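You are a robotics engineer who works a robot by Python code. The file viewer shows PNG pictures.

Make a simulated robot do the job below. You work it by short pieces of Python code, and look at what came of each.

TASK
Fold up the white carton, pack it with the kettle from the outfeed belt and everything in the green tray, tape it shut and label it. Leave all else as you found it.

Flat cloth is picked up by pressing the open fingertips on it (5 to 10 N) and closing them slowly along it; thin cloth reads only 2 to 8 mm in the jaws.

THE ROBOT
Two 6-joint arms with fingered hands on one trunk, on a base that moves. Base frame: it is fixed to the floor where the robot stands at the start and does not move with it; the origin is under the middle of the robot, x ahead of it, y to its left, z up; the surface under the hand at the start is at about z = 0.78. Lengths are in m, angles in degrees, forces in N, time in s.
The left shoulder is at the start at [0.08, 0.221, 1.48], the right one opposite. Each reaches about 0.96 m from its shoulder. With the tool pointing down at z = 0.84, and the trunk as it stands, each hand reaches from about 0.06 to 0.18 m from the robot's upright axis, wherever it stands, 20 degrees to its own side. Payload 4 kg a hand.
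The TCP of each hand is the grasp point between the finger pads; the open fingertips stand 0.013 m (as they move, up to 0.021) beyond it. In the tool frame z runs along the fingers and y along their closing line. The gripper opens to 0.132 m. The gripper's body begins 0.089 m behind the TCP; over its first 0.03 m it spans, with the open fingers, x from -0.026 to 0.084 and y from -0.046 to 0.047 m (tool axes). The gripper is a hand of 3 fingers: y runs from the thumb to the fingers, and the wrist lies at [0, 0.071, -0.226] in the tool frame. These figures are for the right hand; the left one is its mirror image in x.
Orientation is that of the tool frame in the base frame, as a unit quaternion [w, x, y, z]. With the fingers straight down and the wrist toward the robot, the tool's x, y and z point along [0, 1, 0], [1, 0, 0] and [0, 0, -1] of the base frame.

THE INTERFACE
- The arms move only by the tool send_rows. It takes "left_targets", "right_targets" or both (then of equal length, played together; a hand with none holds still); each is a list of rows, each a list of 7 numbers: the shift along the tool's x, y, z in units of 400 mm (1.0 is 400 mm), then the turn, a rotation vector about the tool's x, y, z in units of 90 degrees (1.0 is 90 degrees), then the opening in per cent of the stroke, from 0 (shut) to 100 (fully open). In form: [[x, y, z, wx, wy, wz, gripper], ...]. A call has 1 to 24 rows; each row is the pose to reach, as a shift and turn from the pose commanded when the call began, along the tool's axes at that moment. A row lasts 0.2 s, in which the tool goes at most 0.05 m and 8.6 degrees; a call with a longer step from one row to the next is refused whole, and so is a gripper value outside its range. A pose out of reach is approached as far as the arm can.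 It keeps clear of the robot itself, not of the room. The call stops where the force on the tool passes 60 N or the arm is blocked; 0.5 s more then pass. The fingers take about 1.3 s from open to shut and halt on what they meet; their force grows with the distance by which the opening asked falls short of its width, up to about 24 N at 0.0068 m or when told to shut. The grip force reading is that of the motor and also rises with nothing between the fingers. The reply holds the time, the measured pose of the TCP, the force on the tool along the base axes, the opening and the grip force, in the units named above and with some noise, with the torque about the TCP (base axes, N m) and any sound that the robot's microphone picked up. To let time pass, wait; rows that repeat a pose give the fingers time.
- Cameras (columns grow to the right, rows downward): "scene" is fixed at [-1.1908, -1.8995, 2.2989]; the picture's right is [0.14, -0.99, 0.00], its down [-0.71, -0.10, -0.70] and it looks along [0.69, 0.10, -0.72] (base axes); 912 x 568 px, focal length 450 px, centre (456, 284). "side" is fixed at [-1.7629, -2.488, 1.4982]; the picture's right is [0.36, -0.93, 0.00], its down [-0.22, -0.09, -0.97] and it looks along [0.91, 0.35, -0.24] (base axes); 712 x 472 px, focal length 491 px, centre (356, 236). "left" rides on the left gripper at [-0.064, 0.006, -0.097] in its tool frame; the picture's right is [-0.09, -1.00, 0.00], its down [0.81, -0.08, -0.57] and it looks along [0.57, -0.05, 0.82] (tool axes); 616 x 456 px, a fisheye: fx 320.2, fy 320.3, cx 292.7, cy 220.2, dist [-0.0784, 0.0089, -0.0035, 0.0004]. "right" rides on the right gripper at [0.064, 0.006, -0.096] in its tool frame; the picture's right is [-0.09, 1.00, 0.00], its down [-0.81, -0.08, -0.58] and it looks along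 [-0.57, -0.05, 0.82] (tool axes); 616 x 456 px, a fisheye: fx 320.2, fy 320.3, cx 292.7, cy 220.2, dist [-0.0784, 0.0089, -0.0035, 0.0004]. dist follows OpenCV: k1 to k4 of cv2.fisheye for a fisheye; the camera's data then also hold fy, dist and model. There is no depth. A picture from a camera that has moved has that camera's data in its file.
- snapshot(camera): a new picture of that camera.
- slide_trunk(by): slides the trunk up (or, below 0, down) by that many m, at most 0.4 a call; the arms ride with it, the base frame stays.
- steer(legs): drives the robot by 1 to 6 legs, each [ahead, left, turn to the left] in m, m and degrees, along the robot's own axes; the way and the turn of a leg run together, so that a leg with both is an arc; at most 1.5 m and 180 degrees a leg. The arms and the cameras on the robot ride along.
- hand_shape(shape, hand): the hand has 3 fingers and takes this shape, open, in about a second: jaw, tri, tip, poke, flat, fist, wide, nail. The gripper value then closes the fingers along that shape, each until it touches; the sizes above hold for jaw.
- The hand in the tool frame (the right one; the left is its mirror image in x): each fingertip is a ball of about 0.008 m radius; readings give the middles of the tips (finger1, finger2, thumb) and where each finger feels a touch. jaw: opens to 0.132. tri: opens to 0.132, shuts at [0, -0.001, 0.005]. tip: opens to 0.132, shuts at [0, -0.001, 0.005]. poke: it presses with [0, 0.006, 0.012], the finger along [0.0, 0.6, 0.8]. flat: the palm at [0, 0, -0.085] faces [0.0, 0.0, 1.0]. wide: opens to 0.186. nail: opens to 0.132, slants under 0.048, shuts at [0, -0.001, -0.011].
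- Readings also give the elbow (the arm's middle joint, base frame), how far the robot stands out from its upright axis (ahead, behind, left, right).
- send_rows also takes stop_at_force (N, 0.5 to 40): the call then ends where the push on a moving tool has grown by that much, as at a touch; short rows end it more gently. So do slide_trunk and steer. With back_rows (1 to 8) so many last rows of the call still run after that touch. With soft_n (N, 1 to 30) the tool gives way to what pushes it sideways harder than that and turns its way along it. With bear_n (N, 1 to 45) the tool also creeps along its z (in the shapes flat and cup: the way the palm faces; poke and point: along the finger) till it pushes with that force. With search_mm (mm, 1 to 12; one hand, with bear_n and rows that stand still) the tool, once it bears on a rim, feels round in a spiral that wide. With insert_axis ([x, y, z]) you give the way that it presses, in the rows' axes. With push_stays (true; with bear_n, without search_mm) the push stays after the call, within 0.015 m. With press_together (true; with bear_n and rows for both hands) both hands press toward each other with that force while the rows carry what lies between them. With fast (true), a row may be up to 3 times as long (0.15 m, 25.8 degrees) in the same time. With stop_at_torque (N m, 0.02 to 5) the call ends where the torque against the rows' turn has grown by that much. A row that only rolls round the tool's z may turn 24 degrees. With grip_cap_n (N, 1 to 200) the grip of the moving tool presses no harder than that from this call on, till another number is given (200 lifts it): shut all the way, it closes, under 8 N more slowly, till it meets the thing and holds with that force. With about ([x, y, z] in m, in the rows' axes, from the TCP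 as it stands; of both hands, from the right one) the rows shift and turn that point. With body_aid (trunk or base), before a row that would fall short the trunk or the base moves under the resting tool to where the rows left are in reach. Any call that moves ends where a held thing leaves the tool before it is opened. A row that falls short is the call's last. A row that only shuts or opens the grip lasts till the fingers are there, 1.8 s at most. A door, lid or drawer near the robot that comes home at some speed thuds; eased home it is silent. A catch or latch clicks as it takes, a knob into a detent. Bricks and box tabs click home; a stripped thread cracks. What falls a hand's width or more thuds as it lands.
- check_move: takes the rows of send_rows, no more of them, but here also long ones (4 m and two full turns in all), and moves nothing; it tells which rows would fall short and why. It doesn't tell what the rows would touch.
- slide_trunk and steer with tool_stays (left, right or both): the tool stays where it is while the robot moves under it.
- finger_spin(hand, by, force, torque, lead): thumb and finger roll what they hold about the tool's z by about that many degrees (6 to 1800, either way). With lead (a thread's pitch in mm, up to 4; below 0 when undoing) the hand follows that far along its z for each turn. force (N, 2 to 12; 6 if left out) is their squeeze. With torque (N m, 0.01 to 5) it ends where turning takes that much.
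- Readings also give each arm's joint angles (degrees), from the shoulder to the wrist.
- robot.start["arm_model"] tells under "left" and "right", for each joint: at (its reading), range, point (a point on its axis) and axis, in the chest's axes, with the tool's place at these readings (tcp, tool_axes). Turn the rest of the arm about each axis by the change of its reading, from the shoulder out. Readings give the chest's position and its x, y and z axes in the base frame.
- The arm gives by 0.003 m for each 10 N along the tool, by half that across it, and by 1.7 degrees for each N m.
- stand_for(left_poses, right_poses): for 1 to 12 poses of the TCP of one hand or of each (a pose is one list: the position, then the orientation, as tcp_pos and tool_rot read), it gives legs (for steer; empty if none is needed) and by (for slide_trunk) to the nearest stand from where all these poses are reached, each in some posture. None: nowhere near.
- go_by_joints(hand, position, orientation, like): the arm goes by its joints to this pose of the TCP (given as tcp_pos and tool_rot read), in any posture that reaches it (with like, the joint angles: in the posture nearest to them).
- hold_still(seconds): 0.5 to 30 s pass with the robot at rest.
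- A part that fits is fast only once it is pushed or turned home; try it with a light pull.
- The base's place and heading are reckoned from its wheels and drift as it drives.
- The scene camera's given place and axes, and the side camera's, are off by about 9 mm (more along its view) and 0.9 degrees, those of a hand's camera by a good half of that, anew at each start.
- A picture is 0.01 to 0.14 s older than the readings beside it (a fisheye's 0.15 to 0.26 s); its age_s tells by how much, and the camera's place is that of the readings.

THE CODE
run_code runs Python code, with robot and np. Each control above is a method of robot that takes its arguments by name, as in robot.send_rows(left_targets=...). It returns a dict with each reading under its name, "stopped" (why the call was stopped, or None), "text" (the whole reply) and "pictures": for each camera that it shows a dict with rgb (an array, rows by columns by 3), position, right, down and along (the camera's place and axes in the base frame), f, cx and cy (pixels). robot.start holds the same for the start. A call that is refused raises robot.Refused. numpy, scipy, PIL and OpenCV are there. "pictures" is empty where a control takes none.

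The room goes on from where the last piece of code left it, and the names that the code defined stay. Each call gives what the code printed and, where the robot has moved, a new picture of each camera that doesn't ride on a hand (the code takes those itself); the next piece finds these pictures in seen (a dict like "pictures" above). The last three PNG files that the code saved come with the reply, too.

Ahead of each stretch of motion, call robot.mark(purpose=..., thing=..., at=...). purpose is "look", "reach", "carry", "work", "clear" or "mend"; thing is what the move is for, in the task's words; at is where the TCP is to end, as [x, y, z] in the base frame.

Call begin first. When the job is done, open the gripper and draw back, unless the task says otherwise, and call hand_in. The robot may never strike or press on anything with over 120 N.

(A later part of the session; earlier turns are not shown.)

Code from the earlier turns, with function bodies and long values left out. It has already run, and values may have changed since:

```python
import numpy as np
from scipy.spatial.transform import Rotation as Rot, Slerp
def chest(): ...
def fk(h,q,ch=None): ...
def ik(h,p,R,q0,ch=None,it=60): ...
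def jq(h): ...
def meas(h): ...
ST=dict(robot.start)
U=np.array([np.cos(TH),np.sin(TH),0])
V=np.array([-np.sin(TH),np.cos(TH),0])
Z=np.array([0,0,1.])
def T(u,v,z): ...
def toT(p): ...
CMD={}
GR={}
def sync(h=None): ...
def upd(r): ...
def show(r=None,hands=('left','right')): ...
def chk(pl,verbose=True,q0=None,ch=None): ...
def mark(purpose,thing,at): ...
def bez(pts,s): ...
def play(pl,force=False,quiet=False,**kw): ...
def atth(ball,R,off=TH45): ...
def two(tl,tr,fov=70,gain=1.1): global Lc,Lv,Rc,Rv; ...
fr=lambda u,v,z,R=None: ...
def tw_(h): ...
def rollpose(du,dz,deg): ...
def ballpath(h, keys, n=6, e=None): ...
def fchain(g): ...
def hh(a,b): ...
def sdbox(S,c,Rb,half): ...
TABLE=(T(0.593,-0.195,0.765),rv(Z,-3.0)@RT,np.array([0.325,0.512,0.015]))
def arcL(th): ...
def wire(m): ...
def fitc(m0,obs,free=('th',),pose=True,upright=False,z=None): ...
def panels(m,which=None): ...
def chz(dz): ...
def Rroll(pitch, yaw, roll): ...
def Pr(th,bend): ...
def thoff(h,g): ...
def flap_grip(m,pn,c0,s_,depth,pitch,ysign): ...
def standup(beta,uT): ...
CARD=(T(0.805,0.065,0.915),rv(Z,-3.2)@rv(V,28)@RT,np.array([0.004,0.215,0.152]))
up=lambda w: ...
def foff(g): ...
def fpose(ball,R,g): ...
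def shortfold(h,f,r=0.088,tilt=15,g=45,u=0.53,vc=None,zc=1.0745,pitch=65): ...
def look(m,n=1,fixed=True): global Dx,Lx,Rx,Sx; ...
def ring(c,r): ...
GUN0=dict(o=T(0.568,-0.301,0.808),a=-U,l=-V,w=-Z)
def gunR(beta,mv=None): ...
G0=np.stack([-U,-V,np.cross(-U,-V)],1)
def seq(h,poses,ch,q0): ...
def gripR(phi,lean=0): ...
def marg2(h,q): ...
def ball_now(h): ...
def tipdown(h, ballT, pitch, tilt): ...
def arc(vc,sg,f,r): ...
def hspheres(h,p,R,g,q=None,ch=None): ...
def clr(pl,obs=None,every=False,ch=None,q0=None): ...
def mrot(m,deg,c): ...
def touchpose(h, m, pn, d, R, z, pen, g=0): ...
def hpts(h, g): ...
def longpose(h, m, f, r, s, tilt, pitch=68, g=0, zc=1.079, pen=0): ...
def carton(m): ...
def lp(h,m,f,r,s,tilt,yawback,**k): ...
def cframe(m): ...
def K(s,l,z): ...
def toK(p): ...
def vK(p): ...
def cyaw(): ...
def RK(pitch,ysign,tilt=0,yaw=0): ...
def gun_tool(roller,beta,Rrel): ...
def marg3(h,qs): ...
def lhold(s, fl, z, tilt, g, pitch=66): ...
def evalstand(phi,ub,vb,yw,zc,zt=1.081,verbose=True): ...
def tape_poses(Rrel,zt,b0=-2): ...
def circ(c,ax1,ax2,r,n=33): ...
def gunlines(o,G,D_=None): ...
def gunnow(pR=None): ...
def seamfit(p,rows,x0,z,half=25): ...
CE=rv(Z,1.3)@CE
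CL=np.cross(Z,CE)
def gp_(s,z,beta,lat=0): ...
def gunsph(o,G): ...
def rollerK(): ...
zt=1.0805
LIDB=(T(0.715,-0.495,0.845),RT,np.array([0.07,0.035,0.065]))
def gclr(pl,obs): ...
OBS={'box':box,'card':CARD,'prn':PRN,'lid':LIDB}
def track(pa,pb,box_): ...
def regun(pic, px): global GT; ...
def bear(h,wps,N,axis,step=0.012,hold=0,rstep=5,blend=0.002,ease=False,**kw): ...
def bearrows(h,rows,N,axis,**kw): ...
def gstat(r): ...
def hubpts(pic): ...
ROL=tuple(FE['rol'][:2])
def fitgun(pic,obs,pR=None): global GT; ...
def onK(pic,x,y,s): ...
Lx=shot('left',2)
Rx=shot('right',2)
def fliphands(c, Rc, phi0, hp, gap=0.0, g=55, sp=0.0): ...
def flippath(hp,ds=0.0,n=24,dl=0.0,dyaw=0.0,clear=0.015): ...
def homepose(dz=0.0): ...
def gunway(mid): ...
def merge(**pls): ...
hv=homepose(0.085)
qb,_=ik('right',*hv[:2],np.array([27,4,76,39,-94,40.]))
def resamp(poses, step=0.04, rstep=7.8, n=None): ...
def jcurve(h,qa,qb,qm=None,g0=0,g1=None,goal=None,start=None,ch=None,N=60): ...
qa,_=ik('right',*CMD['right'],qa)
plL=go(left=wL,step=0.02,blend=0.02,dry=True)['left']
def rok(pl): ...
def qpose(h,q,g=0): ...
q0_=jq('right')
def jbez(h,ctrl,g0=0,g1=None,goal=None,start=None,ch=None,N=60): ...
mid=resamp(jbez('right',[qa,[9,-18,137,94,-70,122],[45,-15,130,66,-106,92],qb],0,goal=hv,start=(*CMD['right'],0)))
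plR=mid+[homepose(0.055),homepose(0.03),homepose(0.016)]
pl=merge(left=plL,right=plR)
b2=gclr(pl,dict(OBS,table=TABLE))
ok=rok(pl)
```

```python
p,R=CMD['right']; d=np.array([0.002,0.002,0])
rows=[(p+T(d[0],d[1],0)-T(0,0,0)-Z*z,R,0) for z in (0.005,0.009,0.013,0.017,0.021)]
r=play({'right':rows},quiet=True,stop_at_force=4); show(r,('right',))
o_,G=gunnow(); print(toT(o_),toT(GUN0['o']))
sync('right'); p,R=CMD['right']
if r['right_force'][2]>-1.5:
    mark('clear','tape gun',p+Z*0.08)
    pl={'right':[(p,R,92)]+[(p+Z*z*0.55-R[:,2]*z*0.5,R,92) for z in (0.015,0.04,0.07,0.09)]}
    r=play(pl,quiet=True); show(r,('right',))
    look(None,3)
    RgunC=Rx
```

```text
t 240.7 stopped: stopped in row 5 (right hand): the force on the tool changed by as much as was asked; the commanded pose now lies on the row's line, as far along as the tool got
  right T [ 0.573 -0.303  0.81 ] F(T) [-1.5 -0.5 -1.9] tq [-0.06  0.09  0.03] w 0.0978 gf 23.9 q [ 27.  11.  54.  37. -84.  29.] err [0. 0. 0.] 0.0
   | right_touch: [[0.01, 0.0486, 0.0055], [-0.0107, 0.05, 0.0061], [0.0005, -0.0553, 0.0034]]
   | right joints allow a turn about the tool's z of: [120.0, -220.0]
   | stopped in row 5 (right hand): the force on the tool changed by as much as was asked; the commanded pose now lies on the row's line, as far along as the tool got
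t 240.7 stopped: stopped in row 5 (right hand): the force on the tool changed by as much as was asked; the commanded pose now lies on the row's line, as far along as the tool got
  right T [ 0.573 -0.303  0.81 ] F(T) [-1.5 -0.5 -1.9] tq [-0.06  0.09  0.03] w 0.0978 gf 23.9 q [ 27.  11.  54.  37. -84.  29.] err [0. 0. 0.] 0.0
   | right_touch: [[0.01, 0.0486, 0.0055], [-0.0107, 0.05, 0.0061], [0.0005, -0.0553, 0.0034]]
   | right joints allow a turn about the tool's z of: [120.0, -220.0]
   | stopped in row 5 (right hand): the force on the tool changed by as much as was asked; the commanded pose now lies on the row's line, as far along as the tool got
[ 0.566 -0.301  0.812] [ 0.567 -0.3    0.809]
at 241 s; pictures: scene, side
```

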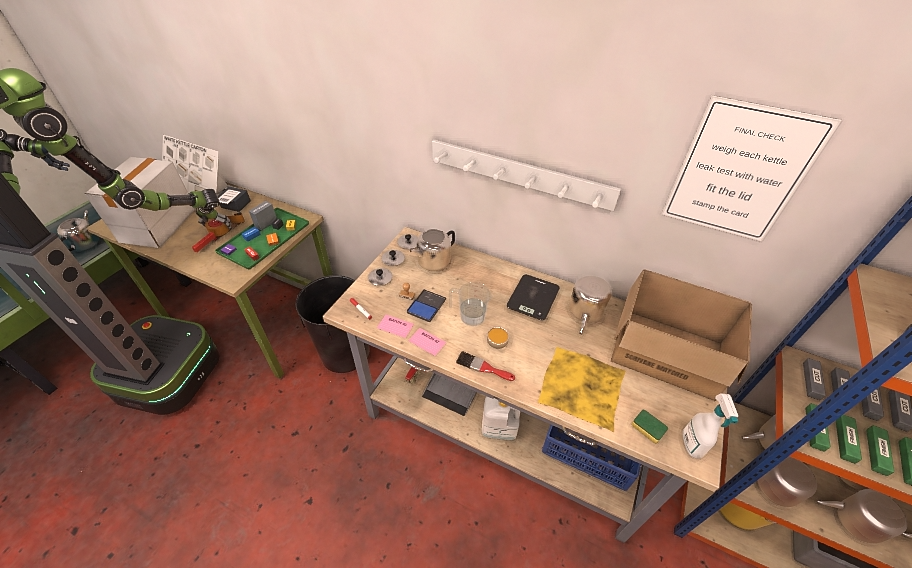

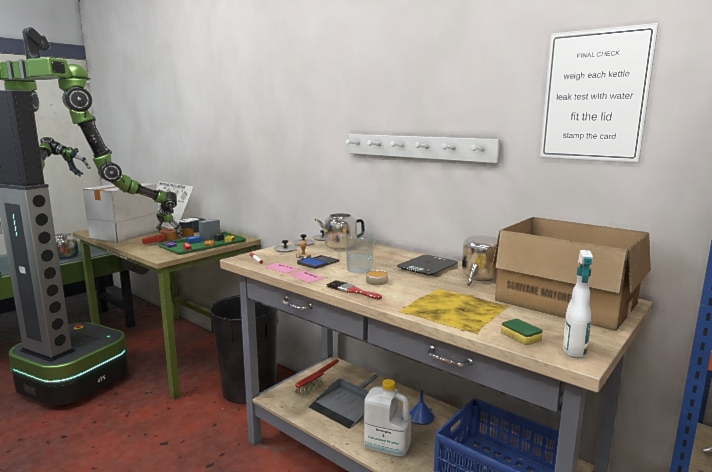

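```python
mark('clear','tape gun',p+Z*0.09)
pl={'right':[(p,R,95)]+[(p+Z*z*0.55-R[:,2]*z*0.5,R,95) for z in (0.015,0.04,0.07,0.09)]}
r=play(pl,quiet=True); show(r,('right',)); print(r.get('heard'))
look(None,3); RgunC=Rx; Lflip=Lx
```

```text
t 243.0 stopped: None
  right T [ 0.558 -0.309  0.902] F(T) [ 0.3 -0.1 -0.1] tq [0. 0. 0.] w 0.1255 gf 0.0 q [ 29.   2.  81.  37. -99.  39.] err [-1.2 -1.9  0.2] 0.3
   | right joints allow a turn about the tool's z of: [120.0, -220.0]
None
at 243 s; pictures: scene, side, hands.png, a.png
```

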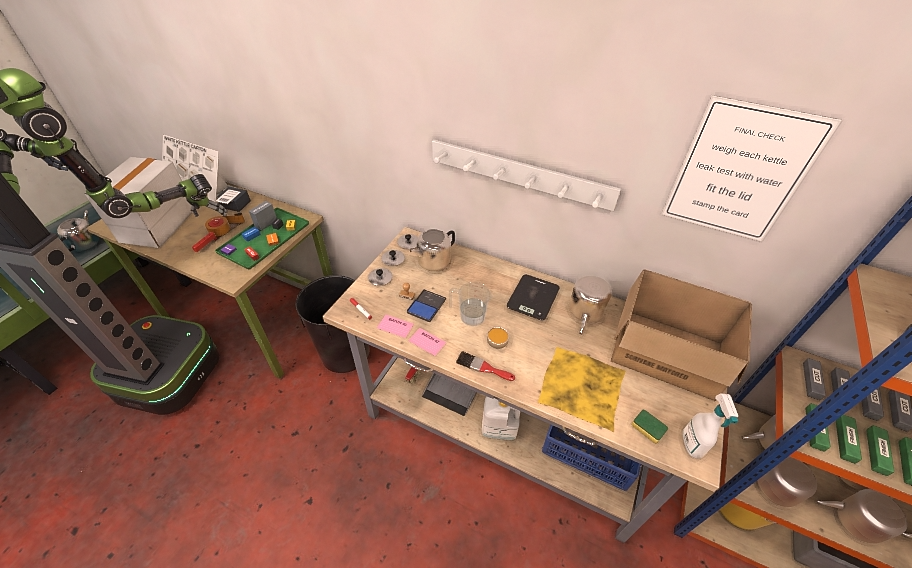

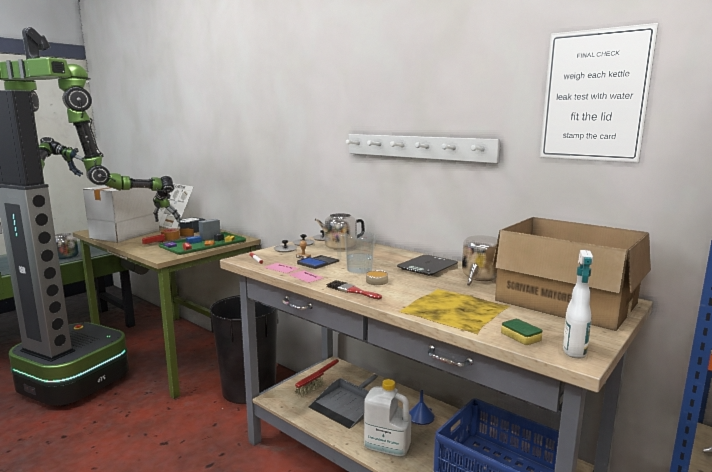

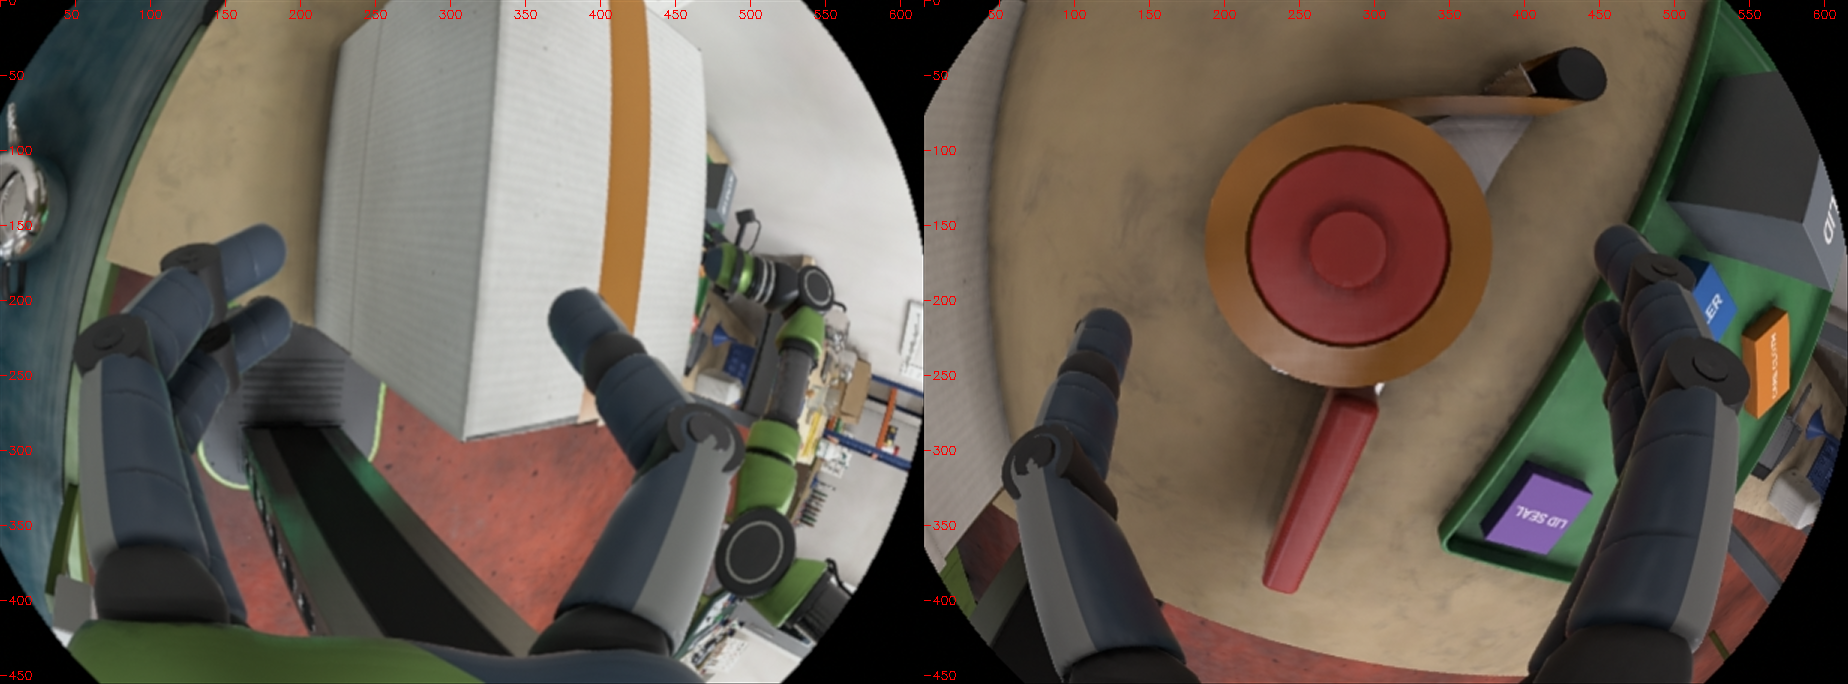

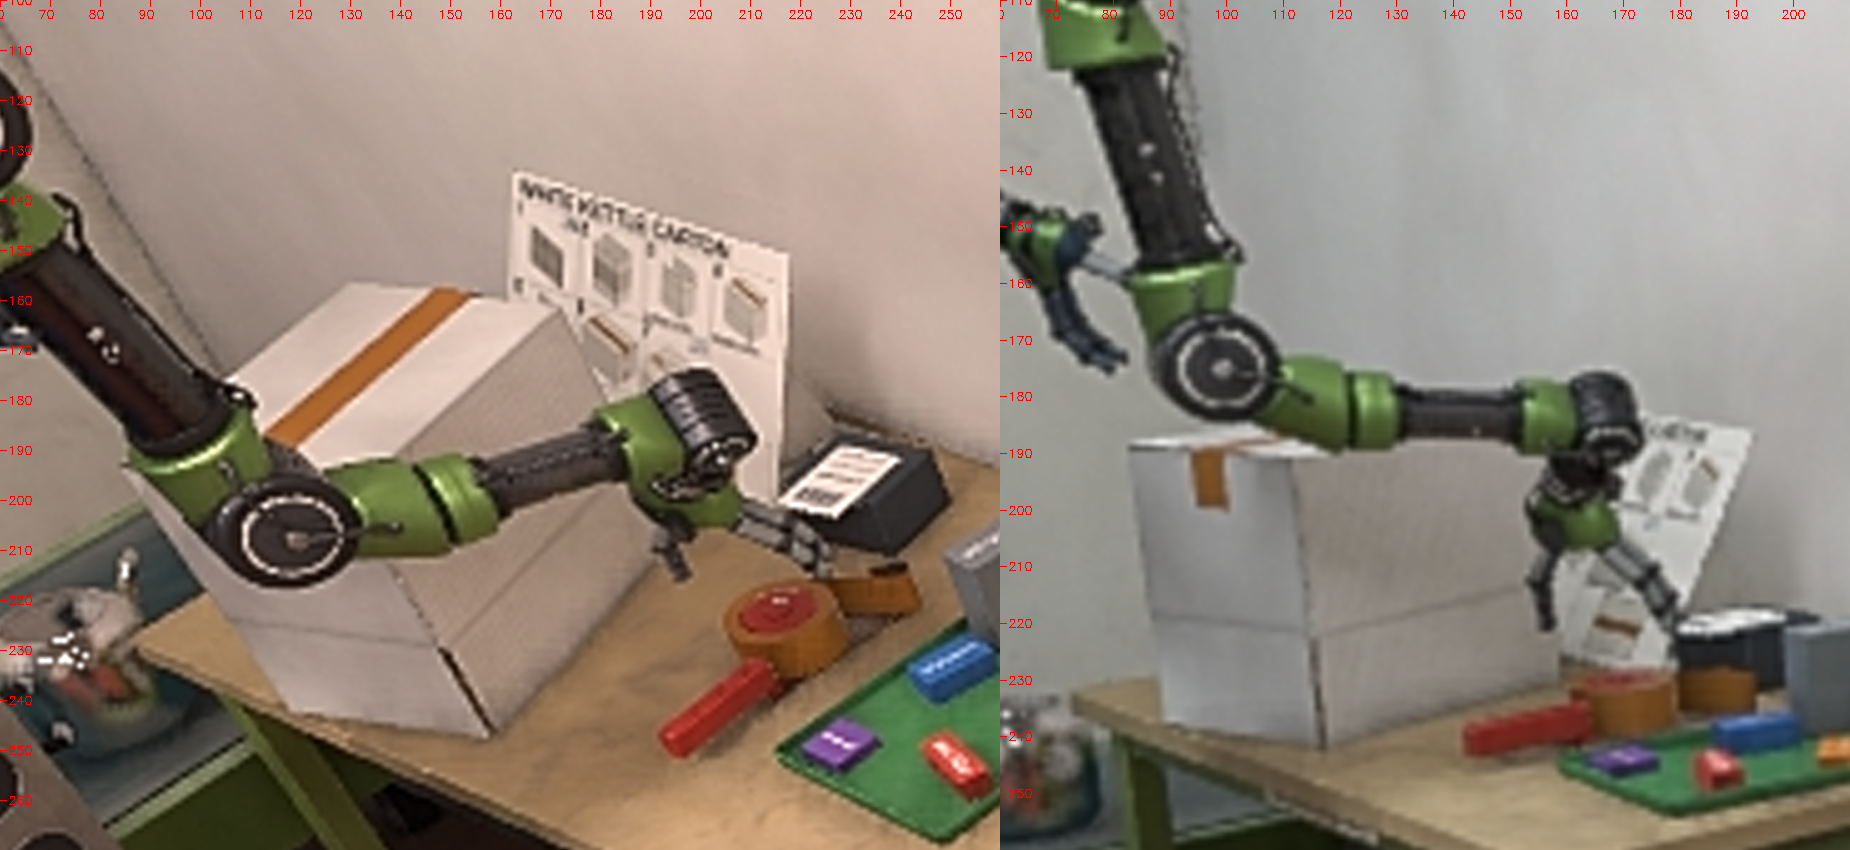

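```python
GUNB=(T(0.53,-0.31,0.808),np.stack([U,V,Z],1),np.array([0.16,0.065,0.028]))
WALL=(T(1.0,0,1.0),np.stack([U,V,Z],1),np.array([0.08,2.0,1.0]))
OBS2=dict(OBS,gun=GUNB,wall=WALL)
print([ (g,np.round(fchain(g)[0][-1],4),np.round(fchain(g)[0][0],4)) for g in (45,55,70)])
print(ST['left_fingertips'])
HP=0.085; DZ=0.11
c0=K(0,0,zt); Rc0=np.stack([CE,CL,-Z],1)
pre=fliphands(c0,Rc0,30,HP,gap=0.035)
chl=(chest()[0]-Z*DZ,chest()[1])
tgt={}
for h,qg in (('left',[25,0,71,-57,99,-69]),('right',[19,5,66,-58,100,-70])):
    p,R,g=pre[h]; q,e=ik(h,p,R,np.array(qg,float),chl); print(h,q.round(),e,toK(p))
    tgt[h]=(p+Z*DZ,R,q)
    path=jcurve(h,jq(h),q,g0=55 if h=='left' else 95,N=20)
    print([toT(x[0]).round(2).tolist() for x in path[::2]])
    best={}
    for x,t in zip(path,np.linspace(0,1,21)):
        S=hspheres(h,*x,jq(h)+(q-jq(h))*t)
        for k,o in OBS2.items():
            d=sdbox(S,*o)[0]; best[k]=min(best.get(k,9),round(float(d),3))
    print(best)
```

```text
[(45, array([ 0.028, -0.095]), array([0.038, 0.004])), (55, array([ 0.028, -0.095]), array([0.045, 0.004])), (70, array([ 0.028, -0.095]), array([0.055, 0.004]))]
[[-0.0124, 0.0432, 0.0061], [0.012, 0.0446, 0.0064], [0.0003, -0.0444, 0.0043]]
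left [ 30.   2.  68. -59. 104. -68.] 1.8993534198115606e-05 [-0.     0.165  0.996]
[[0.35, 0.2, 1.17], [0.42, 0.3, 1.14], [0.45, 0.42, 1.13], [0.45, 0.52, 1.15], [0.44, 0.57, 1.2], [0.44, 0.56, 1.26], [0.46, 0.51, 1.3], [0.48, 0.42, 1.29], [0.49, 0.32, 1.25], [0.48, 0.24, 1.18], [0.43, 0.19, 1.11]]
{'box': 0.036, 'card': 0.362, 'prn': 0.459, 'lid': 0.685, 'gun': 0.471, 'wall': 0.391}
right [ 24.   7.  62. -59. 105. -69.] 2.8455392779975392e-05 [ 0.    -0.165  0.996]
[[0.56, -0.31, 0.9], [0.62, -0.37, 0.9], [0.68, -0.42, 0.93], [0.72, -0.45, 0.99], [0.75, -0.44, 1.06], [0.76, -0.4, 1.12], [0.74, -0.34, 1.16], [0.71, -0.27, 1.18], [0.65, -0.2, 1.17], [0.58, -0.15, 1.14], [0.51, -0.13, 1.11]]
{'box': 0.035, 'card': 0.208, 'prn': 0.06, 'lid': 0.022, 'gun': 0.024, 'wall': 0.119}
at 243 s; pictures: none, as the robot has not moved
```

```python
q1=np.array([29,1,90,28,-88,28.])
rows=resamp(jcurve('right',jq('right'),q1,g0=95,g1=55,start=(*CMD['right'],95)))
print(len(rows),toT(rows[-1][0]))
path=jcurve('right',q1,tgt['right'][2],g0=55,N=20); best={}
for x,t in zip(path,np.linspace(0,1,21)):
    S=hspheres('right',*x,q1+(tgt['right'][2]-q1)*t)
    for k,o in OBS2.items(): best[k]=min(best.get(k,9),round(float(sdbox(S,*o)[0]),3))
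print(best)
def R2q(R):
    x,y,z,w=Rot.from_matrix(R).as_quat(); return [float(w),float(x),float(y),float(z)]
def gbj(h,p,R,q):
    like=[float(x) for x in np.r_[q[:2],0,q[2:]]]
    r=robot.go_by_joints(hand=h,position=[float(x) for x in p],orientation=R2q(R),like=like); upd(r); CMD[h]=(np.array(p),R); show(r,(h,)); 
    print('   ',[l for l in r['text'].split('\n') if not l.startswith(('left_','right_','chest','t:','stands','robot x','trunk'))])
    return r
if best['lid']>0.05:
    mark('reach','white carton: right long wall',tgt['right'][0]-Z*DZ)
    r=play({'right':rows},quiet=True)
    r=gbj('right',*tgt['right'])
    look(None,2)
```

```text
4 [ 0.621 -0.363  0.955]
{'box': 0.035, 'card': 0.215, 'prn': 0.09, 'lid': 0.059, 'gun': 0.088, 'wall': 0.132}
Traceback (most recent call last):
  File "code149", line 19, in <module>
    r=gbj('right',*tgt['right'])
  File "code149", line 13, in gbj
    r=robot.go_by_joints(hand=h,position=[float(x) for x in p],orientation=R2q(R),like=like); upd(r); CMD[h]=(np.array(p),R); show(r,(h,));
Refused: it found no way there; nothing moved
at 245 s; pictures: scene, side
```

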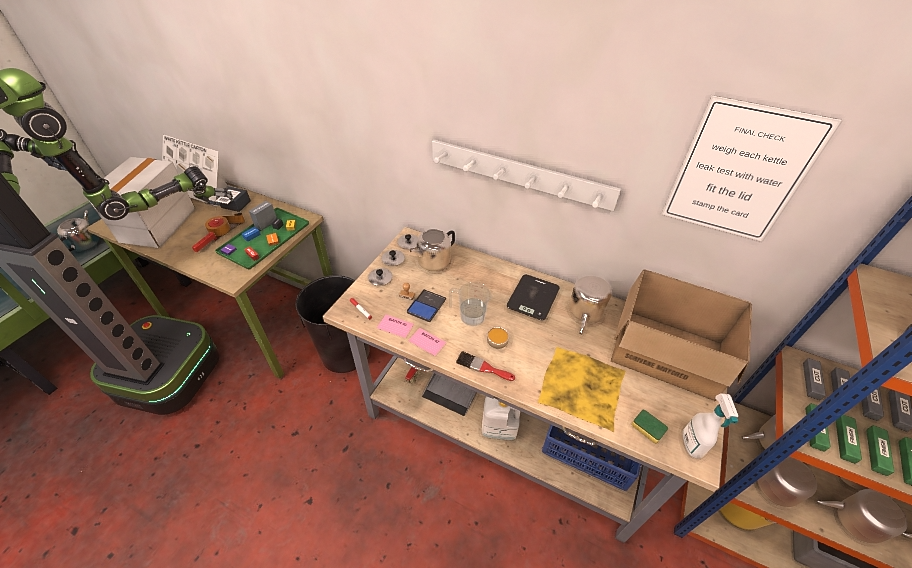

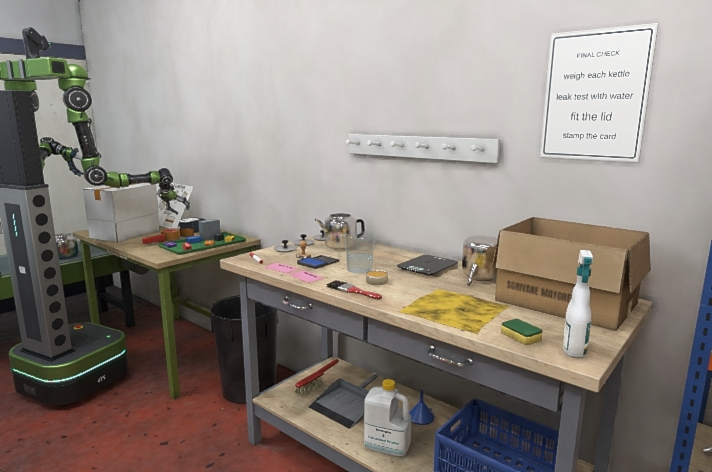

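```python
sync('right'); sync('left')
def swing(h,qa,qb,goal,start,g0,g1,ctrl=None,ch=None):
    ctrl=[qa]+(ctrl or [])+[qb]
    return jbez(h,ctrl,g0,g1,goal=goal,start=start,ch=ch,N=90)
dense={}
for h in ('left','right'):
    qa,_=ik(h,*CMD[h],jq(h)); qb=tgt[h][2]
    dense[h]=swing(h,qa,qb,(*tgt[h][:2],55),(*CMD[h],55),55,55)
    print(h,len(resamp(dense[h],0.045,8.3)))
n=max(len(resamp(dense[h],0.045,8.3)) for h in dense)
pl={h:resamp(dense[h],0.045,8.3,n) for h in dense}
clr(pl,OBS2)
for h in pl: print(h,np.round(chk.qs[h])[:,3:].tolist())
# test with the half turn appended (shifted up by DZ as the trunk is not lowered yet)
fp=flippath(HP); fl=[fliphands(c+Z*DZ,Rc,30,HP) for c,Rc in fp]
test={h:pl[h][1::2]+[x[h] for x in fl[::4]] for h in pl}
print(len(test['left'])); print(rok(test))
```

```text
left 37
right 29
 clear: {'l-box': (0.036, 'row', 36, 'sph', 13), 'r-box': (0.035, 'row', 36, 'sph', 13), 'r-lid': (0.057, 'row', 5, 'sph', 0)}
left [[74.0, -103.0, 85.0], [70.0, -96.0, 80.0], [65.0, -89.0, 75.0], [61.0, -83.0, 70.0], [57.0, -76.0, 65.0], [53.0, -70.0, 61.0], [49.0, -64.0, 56.0], [45.0, -58.0, 52.0], [42.0, -53.0, 48.0], [38.0, -47.0, 44.0], [35.0, -41.0, 39.0], [31.0, -36.0, 35.0], [28.0, -31.0, 31.0], [24.0, -25.0, 28.0], [21.0, -20.0, 24.0], [18.0, -15.0, 20.0], [14.0, -10.0, 16.0], [10.0, -5.0, 13.0], [6.0, 1.0, 10.0], [4.0, 6.0, 5.0], [1.0, 11.0, 1.0], [-2.0, 16.0, -3.0], [-6.0, 21.0, -7.0], [-9.0, 26.0, -11.0], [-12.0, 32.0, -15.0], [-16.0, 37.0, -18.0], [-19.0, 43.0, -22.0], [-23.0, 48.0, -27.0], [-26.0, 54.0, -31.0], [-30.0, 59.0, -35.0], [-34.0, 65.0, -39.0], [-38.0, 71.0, -44.0], [-42.0, 77.0, -48.0], [-46.0, 84.0, -53.0], [-50.0, 90.0, -58.0], [-54.0, 97.0, -63.0], [-59.0, 104.0, -68.0]]
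right [[26.0, -82.0, 24.0], [23.0, -77.0, 22.0], [21.0, -71.0, 19.0], [18.0, -66.0, 16.0], [16.0, -60.0, 13.0], [14.0, -55.0, 11.0], [11.0, -50.0, 8.0], [9.0, -45.0, 6.0], [6.0, -40.0, 3.0], [4.0, -35.0, 1.0], [2.0, -30.0, -2.0], [-0.0, -25.0, -4.0], [-3.0, -20.0, -7.0], [-5.0, -15.0, -9.0], [-7.0, -10.0, -12.0], [-10.0, -5.0, -14.0], [-12.0, 0.0, -16.0], [-14.0, 5.0, -18.0], [-16.0, 10.0, -21.0], [-18.0, 15.0, -24.0], [-20.0, 20.0, -26.0], [-23.0, 25.0, -29.0], [-25.0, 30.0, -31.0], [-27.0, 35.0, -34.0], [-29.0, 40.0, -36.0], [-32.0, 45.0, -39.0], [-34.0, 50.0, -41.0], [-36.0, 55.0, -44.0], [-39.0, 60.0, -46.0], [-41.0, 66.0, -49.0], [-44.0, 71.0, -52.0], [-46.0, 76.0, -54.0], [-49.0, 82.0, -57.0], [-51.0, 88.0, -60.0], [-54.0, 93.0, -63.0], [-56.0, 99.0, -66.0], [-59.0, 105.0, -69.0]]
25
 RCHK: left hand would fall short: row 12, 23, 24 (row 12: the arm can't take that pose from this posture; short by 0.04 m and 333.0 degrees; another posture of the arm reaches the last pose; with body_aid the robot looks for a place from which the rows are in
at 245 s; pictures: scene, side
```

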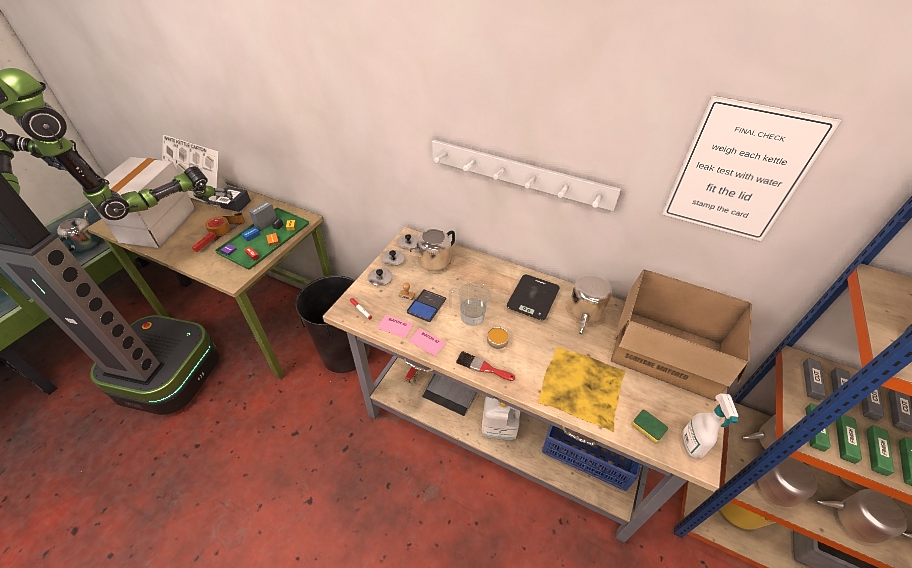

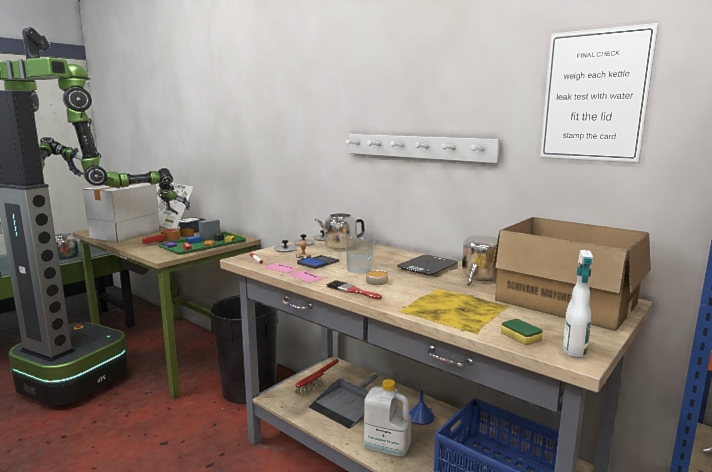

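```python
def rowsof(h,poses,base=None):
    p0,R0=base or CMD[h]; out=[]; prev=np.zeros(3)
    for p,R,g in poses:
        w=Rot.from_matrix(R0.T@R).as_rotvec(); a=np.linalg.norm(w)
        if a>1e-6:
            c=[w*(a+2*np.pi*k)/a for k in (-2,-1,0,1)]; w=min(c,key=lambda x:np.linalg.norm(x-prev))
        prev=w; out.append([float(x) for x in np.r_[R0.T@(p-p0)/0.4,w/(np.pi/2),np.clip(g,0,100)]])
    return out
def cmove(pl,**kw):
    r=robot.check_move(**{h+'_targets':rowsof(h,pl[h]) for h in pl},**kw); return '\n'.join(l for l in r['text'].split('\n') if 'fingertips' not in l)
test={h:pl[h][2::2][:17]+[pl[h][-1]]+[x[h] for x in fl[4::4]] for h in pl}
print(len(test['left'])); 
for h in pl:
    try: print(h,cmove({h:test[h]}))
    except Exception as e: print(h,e)
print(np.round(np.array(rowsof('left',pl['left'][:24]))[:,3:6]*90)[[10,15,20,23]])
```

```text
24
left every row is in reach
right every row is in reach
[[ -67.  -51.   13.]
 [ -99.  -61.   38.]
 [-127.  -65.   71.]
 [-141.  -68.   93.]]
at 245 s; pictures: scene, side
```

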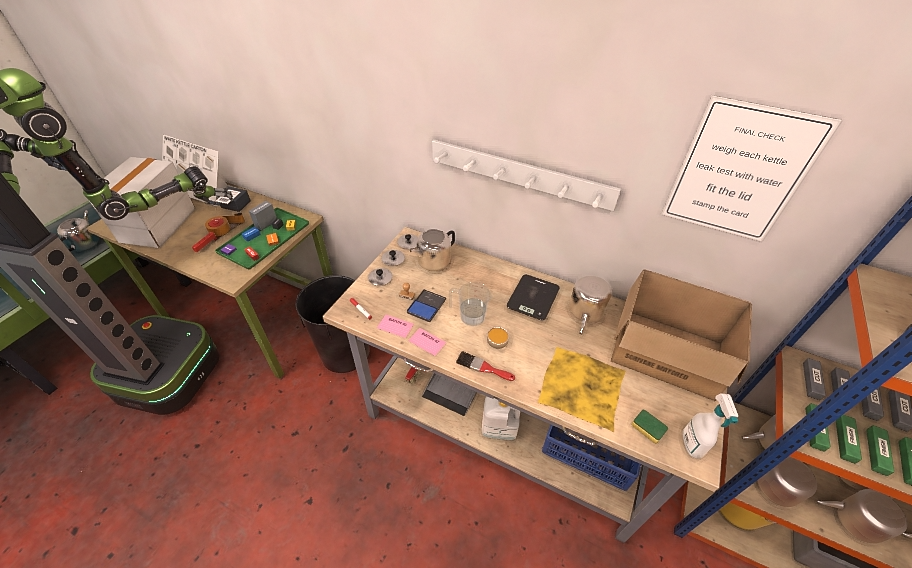

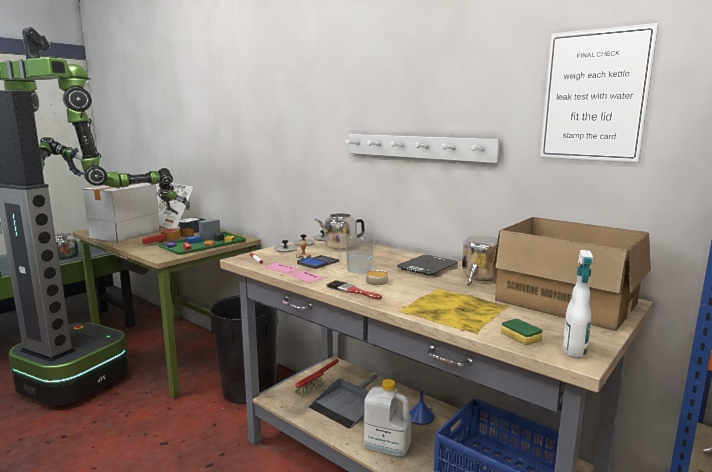

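```python
def send(pl,quiet=False,**kw):
    r=robot.send_rows(**{h+'_targets':rowsof(h,pl[h]) for h in pl},**kw); upd(r)
    bad=bool(r['stopped']) or 'out of reach' in r['text']
    for h in pl:
        GR[h]=pl[h][-1][2]
        if bad or 'bear_n' in kw: sync(h)
        else: CMD[h]=(pl[h][-1][0],pl[h][-1][1])
    r['bad']=bad
    if bad or not quiet: show(r,tuple(pl))
    return r
mark('reach','white carton: both long walls, to turn it upright',tgt['right'][0]-Z*DZ)
r=send({h:pl[h][:23] for h in pl})
if not r['bad'] and jq('left')[4]>0 and jq('right')[4]>0:
    r=send({h:pl[h][23:] for h in pl})
    look(None,2)
```

```text
t 250.2 stopped: None
  left T [0.468 0.495 1.298] F(T) [-0.1  0.2  1.3] tq [-0.05  0.02  0.01] w 0.0725 gf 0.1 q [32. -6. 94. -6. 21. -6.] err [ 2.7  1.4 -0.5] 0.3
  right T [ 0.729 -0.312  1.191] F(T) [-0.3  0.3  0.5] tq [ 0.01 -0.02 -0.02] w 0.0725 gf 0.1 q [ 26.   4.  74. -24.  30. -32.] err [-0.5  1.9 -1.5] 0.2
   | left joints allow a turn about the tool's z of: [0.0, 0.0]
   | right joints allow a turn about the tool's z of: [0.0, -90.0]
t 253.9 stopped: None
  left T [0.428 0.187 1.105] F(T) [-0.4 -0.  -0.3] tq [0.   0.   0.02] w 0.0726 gf 0.1 q [ 30.   1.  69. -59. 104. -67.] err [-3.1  0.3 -0.4] 0.3
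  right T [ 0.509 -0.133  1.103] F(T) [ 0.2 -0.4 -0.5] tq [-0.04 -0.01  0.01] w 0.0725 gf 0.0 q [ 24.   7.  63. -59. 105. -68.] err [ 0.1  0.2 -2.2] 0.2
   | left joints allow a turn about the tool's z of: [10.0, -150.0]
   | right joints allow a turn about the tool's z of: [150.0, -10.0]
at 254 s; pictures: scene, side, hands.png, a.png
```

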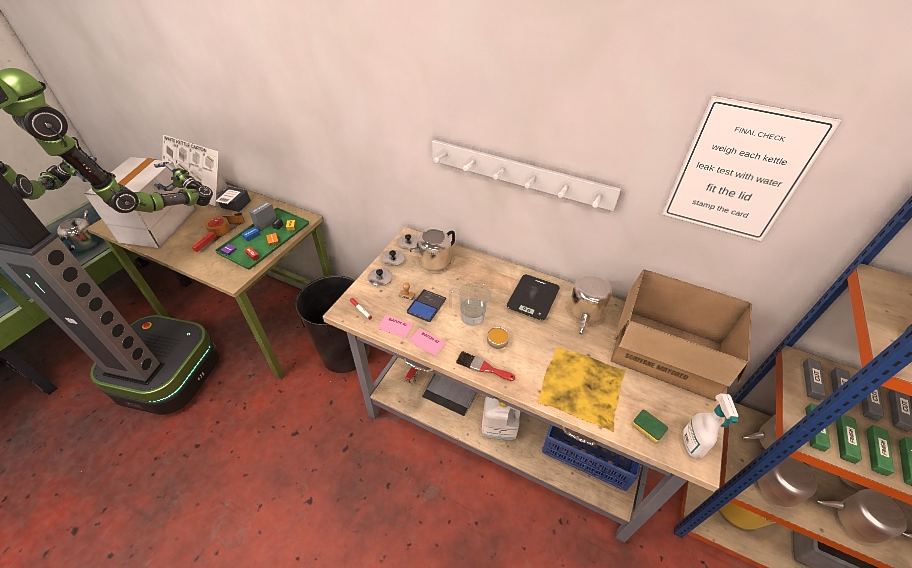

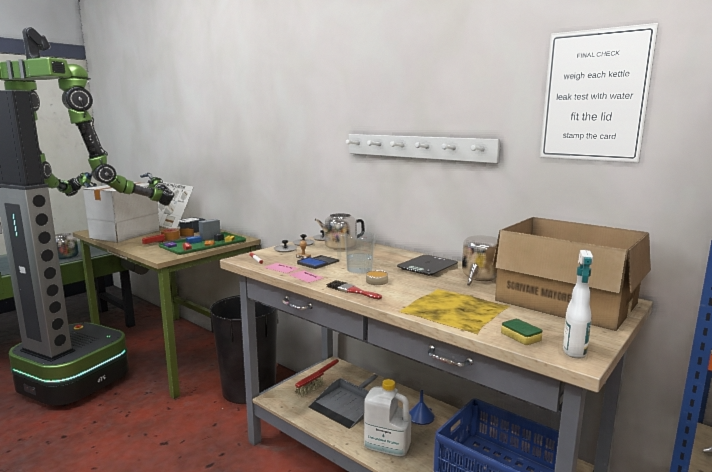

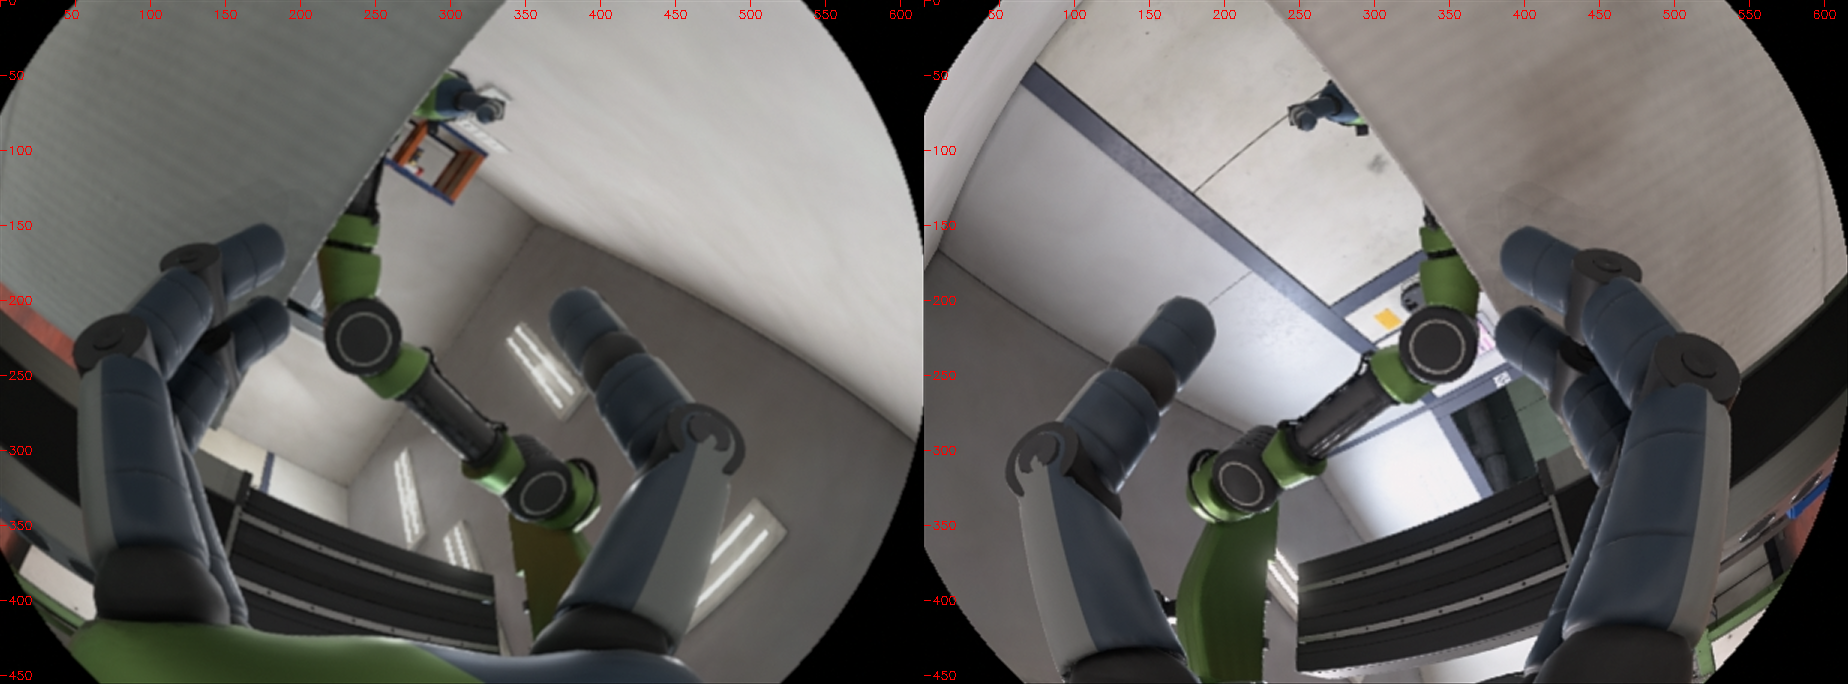

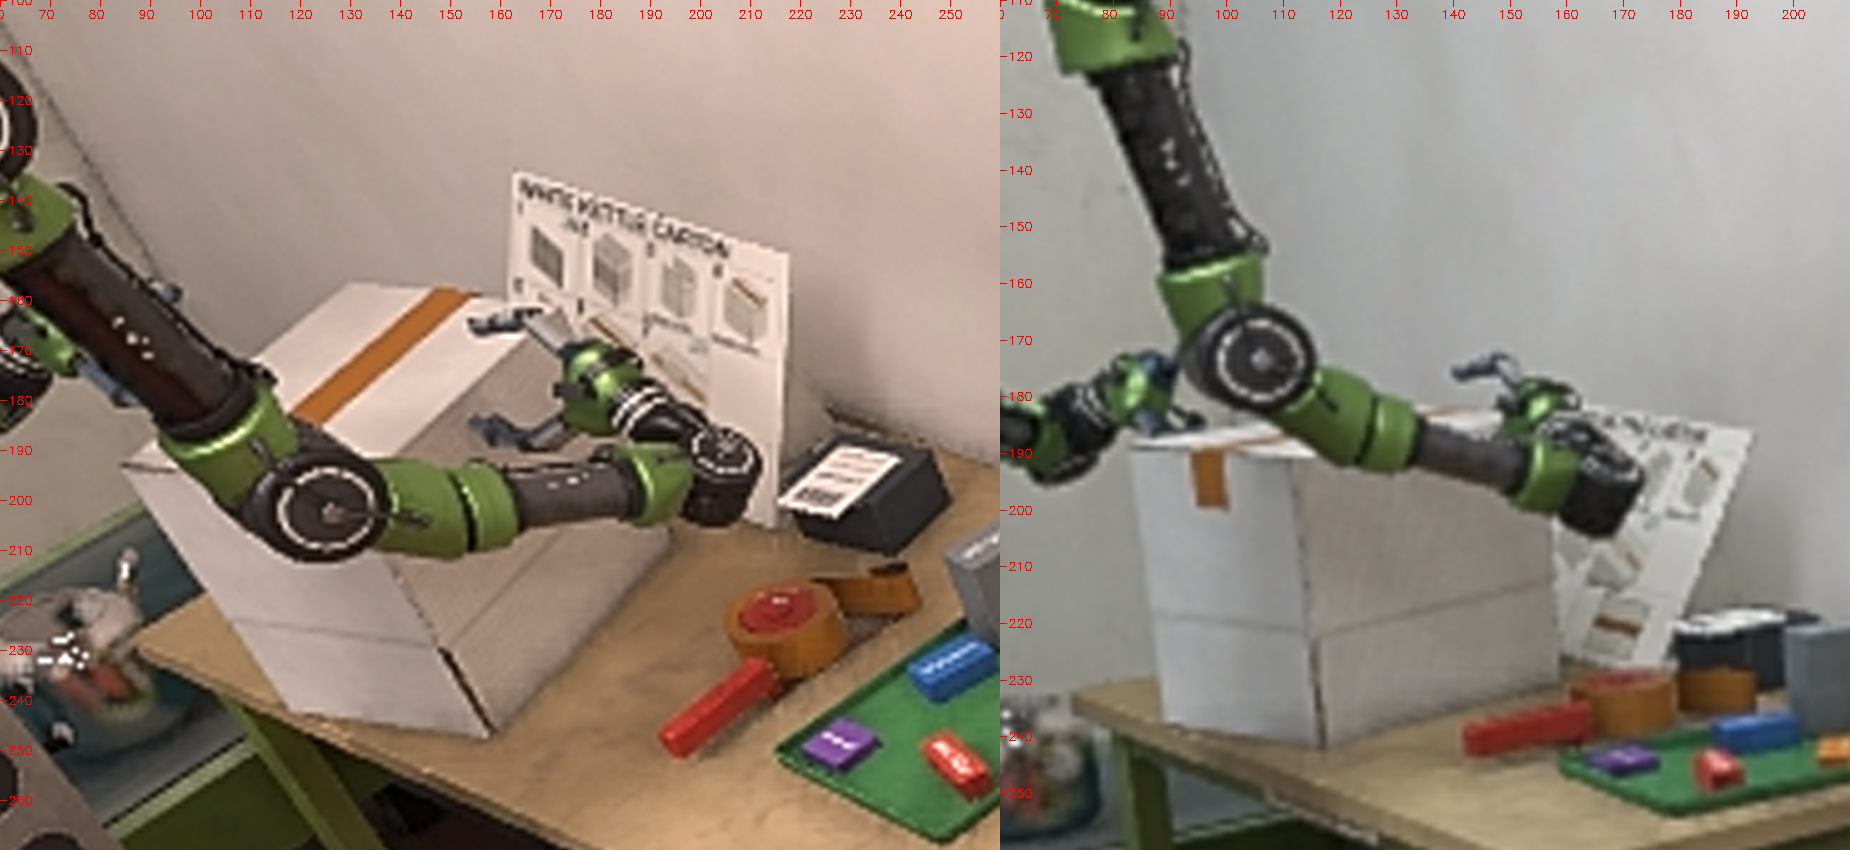

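```python
fp=flippath(HP,n=24)
def cbox(c,Rc): return (c+Rc[:,2]*0.150,Rc,np.array([0.167,0.1165,0.151]))
allp=[fliphands(c0,Rc0,30,HP,gap=0.035),fliphands(c0,Rc0,30,HP,gap=0.001)]+[fliphands(c,Rc,30,HP,gap=0.001) for c,Rc in fp]
boxes=[cbox(c0,Rc0)]*2+[cbox(*x) for x in fp]
pl={h:[x[h] for x in allp] for h in ('left','right')}
TRAYB=(T(0.615,-0.555,0.80),np.stack([U,V,Z],1),np.array([0.215,0.15,0.025]))
ob={k:OBS2[k] for k in ('card','prn','lid','gun')}; ob['tray']=TRAYB
b=clr(pl,ob,ch=chl,q0={h:jq(h) for h in pl})
for h in pl:
    print(h,marg3(h,chk.qs[h]))
    print([round(float(sdbox(tuple(x[39:] for x in hspheres(h,*pl[h][i],chk.qs[h][i],chl)),*boxes[i])[0]),3) for i in range(len(boxes))])
def corners(b): return np.array([b[0]+b[1]@(b[2]*[i,j,k]) for i in (-1,0,1) for j in (-1,0,1) for k in (-1,0,1)])
print('card',[round(float(sdbox((corners(b),np.zeros(27)),*CARD)[0]),3) for b in boxes])
print('lowest',[round(float(corners(b)[:,2].min()-0.78),3) for b in boxes])
```

```text
clear: {'l-table': (0.034, 'row', 26, 'sph', 8), 'r-gun': (0.013, 'row', 26, 'sph', 39), 'r-table': (0.034, 'row', 26, 'sph', 8)}
left [77.264 56.013 23.991 25.424  4.782 86.016]
[0.13, 0.096, 0.096, 0.096, 0.096, 0.096, 0.096, 0.096, 0.087, 0.087, 0.091, 0.096, 0.096, 0.096, 0.096, 0.096, 0.096, 0.096, 0.096, 0.096, 0.092, 0.083, 0.082, 0.086, 0.094, 0.096, 0.096]
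right [83.185 60.421 15.959 24.331  5.088 87.765]
[0.13, 0.096, 0.096, 0.096, 0.096, 0.096, 0.096, 0.092, 0.083, 0.083, 0.087, 0.094, 0.096, 0.096, 0.096, 0.096, 0.096, 0.096, 0.096, 0.092, 0.088, 0.079, 0.077, 0.081, 0.088, 0.096, 0.096]
card [0.064, 0.064, 0.065, 0.096, 0.125, 0.156, 0.168, 0.159, 0.153, 0.149, 0.146, 0.144, 0.142, 0.142, 0.147, 0.164, 0.186, 0.208, 0.205, 0.185, 0.165, 0.146, 0.128, 0.111, 0.096, 0.083, 0.065]
lowest [-0.001, -0.001, 0.014, 0.03, 0.026, 0.022, 0.017, 0.015, 0.017, 0.021, 0.026, 0.03, 0.035, 0.038, 0.042, 0.025, 0.019, 0.015, 0.015, 0.017, 0.02, 0.023, 0.026, 0.029, 0.031, 0.033, 0.014]
at 254 s; pictures: none, as the robot has not moved
```

```python
def gunS(o=None,G=None):
    o=GUN0['o'] if o is None else o; G=G0 if G is None else G
    S_=[[a,0.026,-0.005,0.019] for a in np.linspace(0.07,0.178,8)]+[[r_*np.cos(t),r_*np.sin(t),0.016,0.011] for t in np.linspace(0,6.28,17)[:-1] for r_ in (0.045,0.025)]+[[0,0,0.02,0.012],[ROL[0],ROL[1],0.015,0.013]]
    S_=np.array(S_); return o+S_[:,:3]@G.T,S_[:,3]
for hp_,dl in ((0.085,0.0),(0.095,0.0),(0.095,0.02),(0.105,0.02)):
    fp=flippath(hp_,n=12,dl=dl); last=(fp[-1][0]-Z*0.015,fp[-1][1])
    allp=[fliphands(c0,Rc0,30,hp_,gap=0.035),fliphands(c0,Rc0,30,hp_,gap=0.001)]+[fliphands(c,Rc,30,hp_,gap=0.001) for c,Rc in fp+[last]]+[fliphands(*last,30,hp_,gap=0.025)]
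    out=[]
    for h in ('right','left'):
        e,m_,qs=seq(h,[x[h][:2] for x in allp],chl,jq(h))
        if h=='right':
            d=[round(float(hh(hspheres(h,*x[h],q,chl),gunS())[0]),3) for x,q in zip(allp,qs)]; print(hp_,dl,d[:3],d[-3:],'lid',min(round(float(sdbox(hspheres(h,*x[h],q,chl),*LIDB)[0]),3) for x,q in zip(allp,qs)))
        print('  ',h,e.round(4),marg3(h,qs).round(),np.round(qs[-2]))
```

```text
0.085 0.0 [0.038, 0.037, 0.052] [0.017, 0.002, 0.001] lid 0.081
Traceback (most recent call last):
  File "code154", line 13, in <module>
    print('  ',h,e.round(4),marg3(h,qs).round(),np.round(qs[-2]))
                 ^^^^^^^
AttributeError: 'float' object has no attribute 'round'
at 254 s; pictures: none, as the robot has not moved
```

```python
for hp_,dl in ((0.095,0.0),(0.095,0.02),(0.105,0.0),(0.105,0.015)):
    fp=flippath(hp_,n=12,dl=dl); last=(fp[-1][0]-Z*0.015,fp[-1][1])
    allp=[fliphands(c0,Rc0,30,hp_,gap=0.035),fliphands(c0,Rc0,30,hp_,gap=0.001)]+[fliphands(c,Rc,30,hp_,gap=0.001) for c,Rc in fp+[last]]+[fliphands(*last,30,hp_,gap=0.025)]
    for h in ('right','left'):
        e,m_,qs=seq(h,[x[h][:2] for x in allp],chl,jq(h))
        if h=='right':
            d=[round(float(hh(hspheres(h,*x[h],q,chl),gunS())[0]),3) for x,q in zip(allp,qs)]; print(hp_,dl,d[:3],d[-3:],'lid',min(round(float(sdbox(hspheres(h,*x[h],q,chl),*LIDB)[0]),3) for x,q in zip(allp,qs)))
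        print('  ',h,round(e,4),marg3(h,qs).round(),np.round(qs[0]),np.round(qs[-2]))
```

```text
0.095 0.0 [0.029, 0.028, 0.042] [0.027, 0.012, 0.007] lid 0.081
   right 0.0001 [83. 60. 11. 22.  4. 87.] [ 24.   8.  58. -60. 106. -70.] [  16.   17.   48. -140.  106.   82.]
   left 0.0001 [77. 56. 20. 23.  4. 85.] [ 30.   3.  65. -59. 105. -70.] [  21.   12.   56. -139.  107.   84.]
0.095 0.02 [0.029, 0.028, 0.042] [0.032, 0.019, 0.011] lid 0.1
   right 0.0001 [83. 60. 14. 24.  5. 85.] [ 24.   8.  58. -60. 106. -70.] [  13.   16.   50. -138.  105.   84.]
   left 0.0001 [77. 56. 18. 21.  2. 88.] [ 30.   3.  65. -59. 105. -70.] [  24.   13.   55. -140.  108.   82.]
0.105 0.0 [0.02, 0.018, 0.032] [0.036, 0.022, 0.015] lid 0.082
   right 0.0001 [83. 61. 15. 23.  2. 86.] [ 24.   9.  55. -60. 107. -73.] [  16.   16.   52. -139.  108.   84.]
   left 0.0001 [77. 56. 23. 24.  3. 84.] [ 30.   4.  62. -60. 106. -71.] [  21.   11.   59. -138.  109.   86.]
0.105 0.015 [0.02, 0.018, 0.032] [0.04, 0.026, 0.021] lid 0.096
   right 0.0001 [83. 60. 17. 24.  4. 84.] [ 24.   9.  55. -60. 107. -73.] [  14.   15.   53. -138.  107.   85.]
   left 0.0001 [77. 56. 22. 22.  1. 86.] [ 30.   4.  62. -60. 106. -71.] [  23.   11.   58. -140.  110.   84.]
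at 254 s; pictures: none, as the robot has not moved
```

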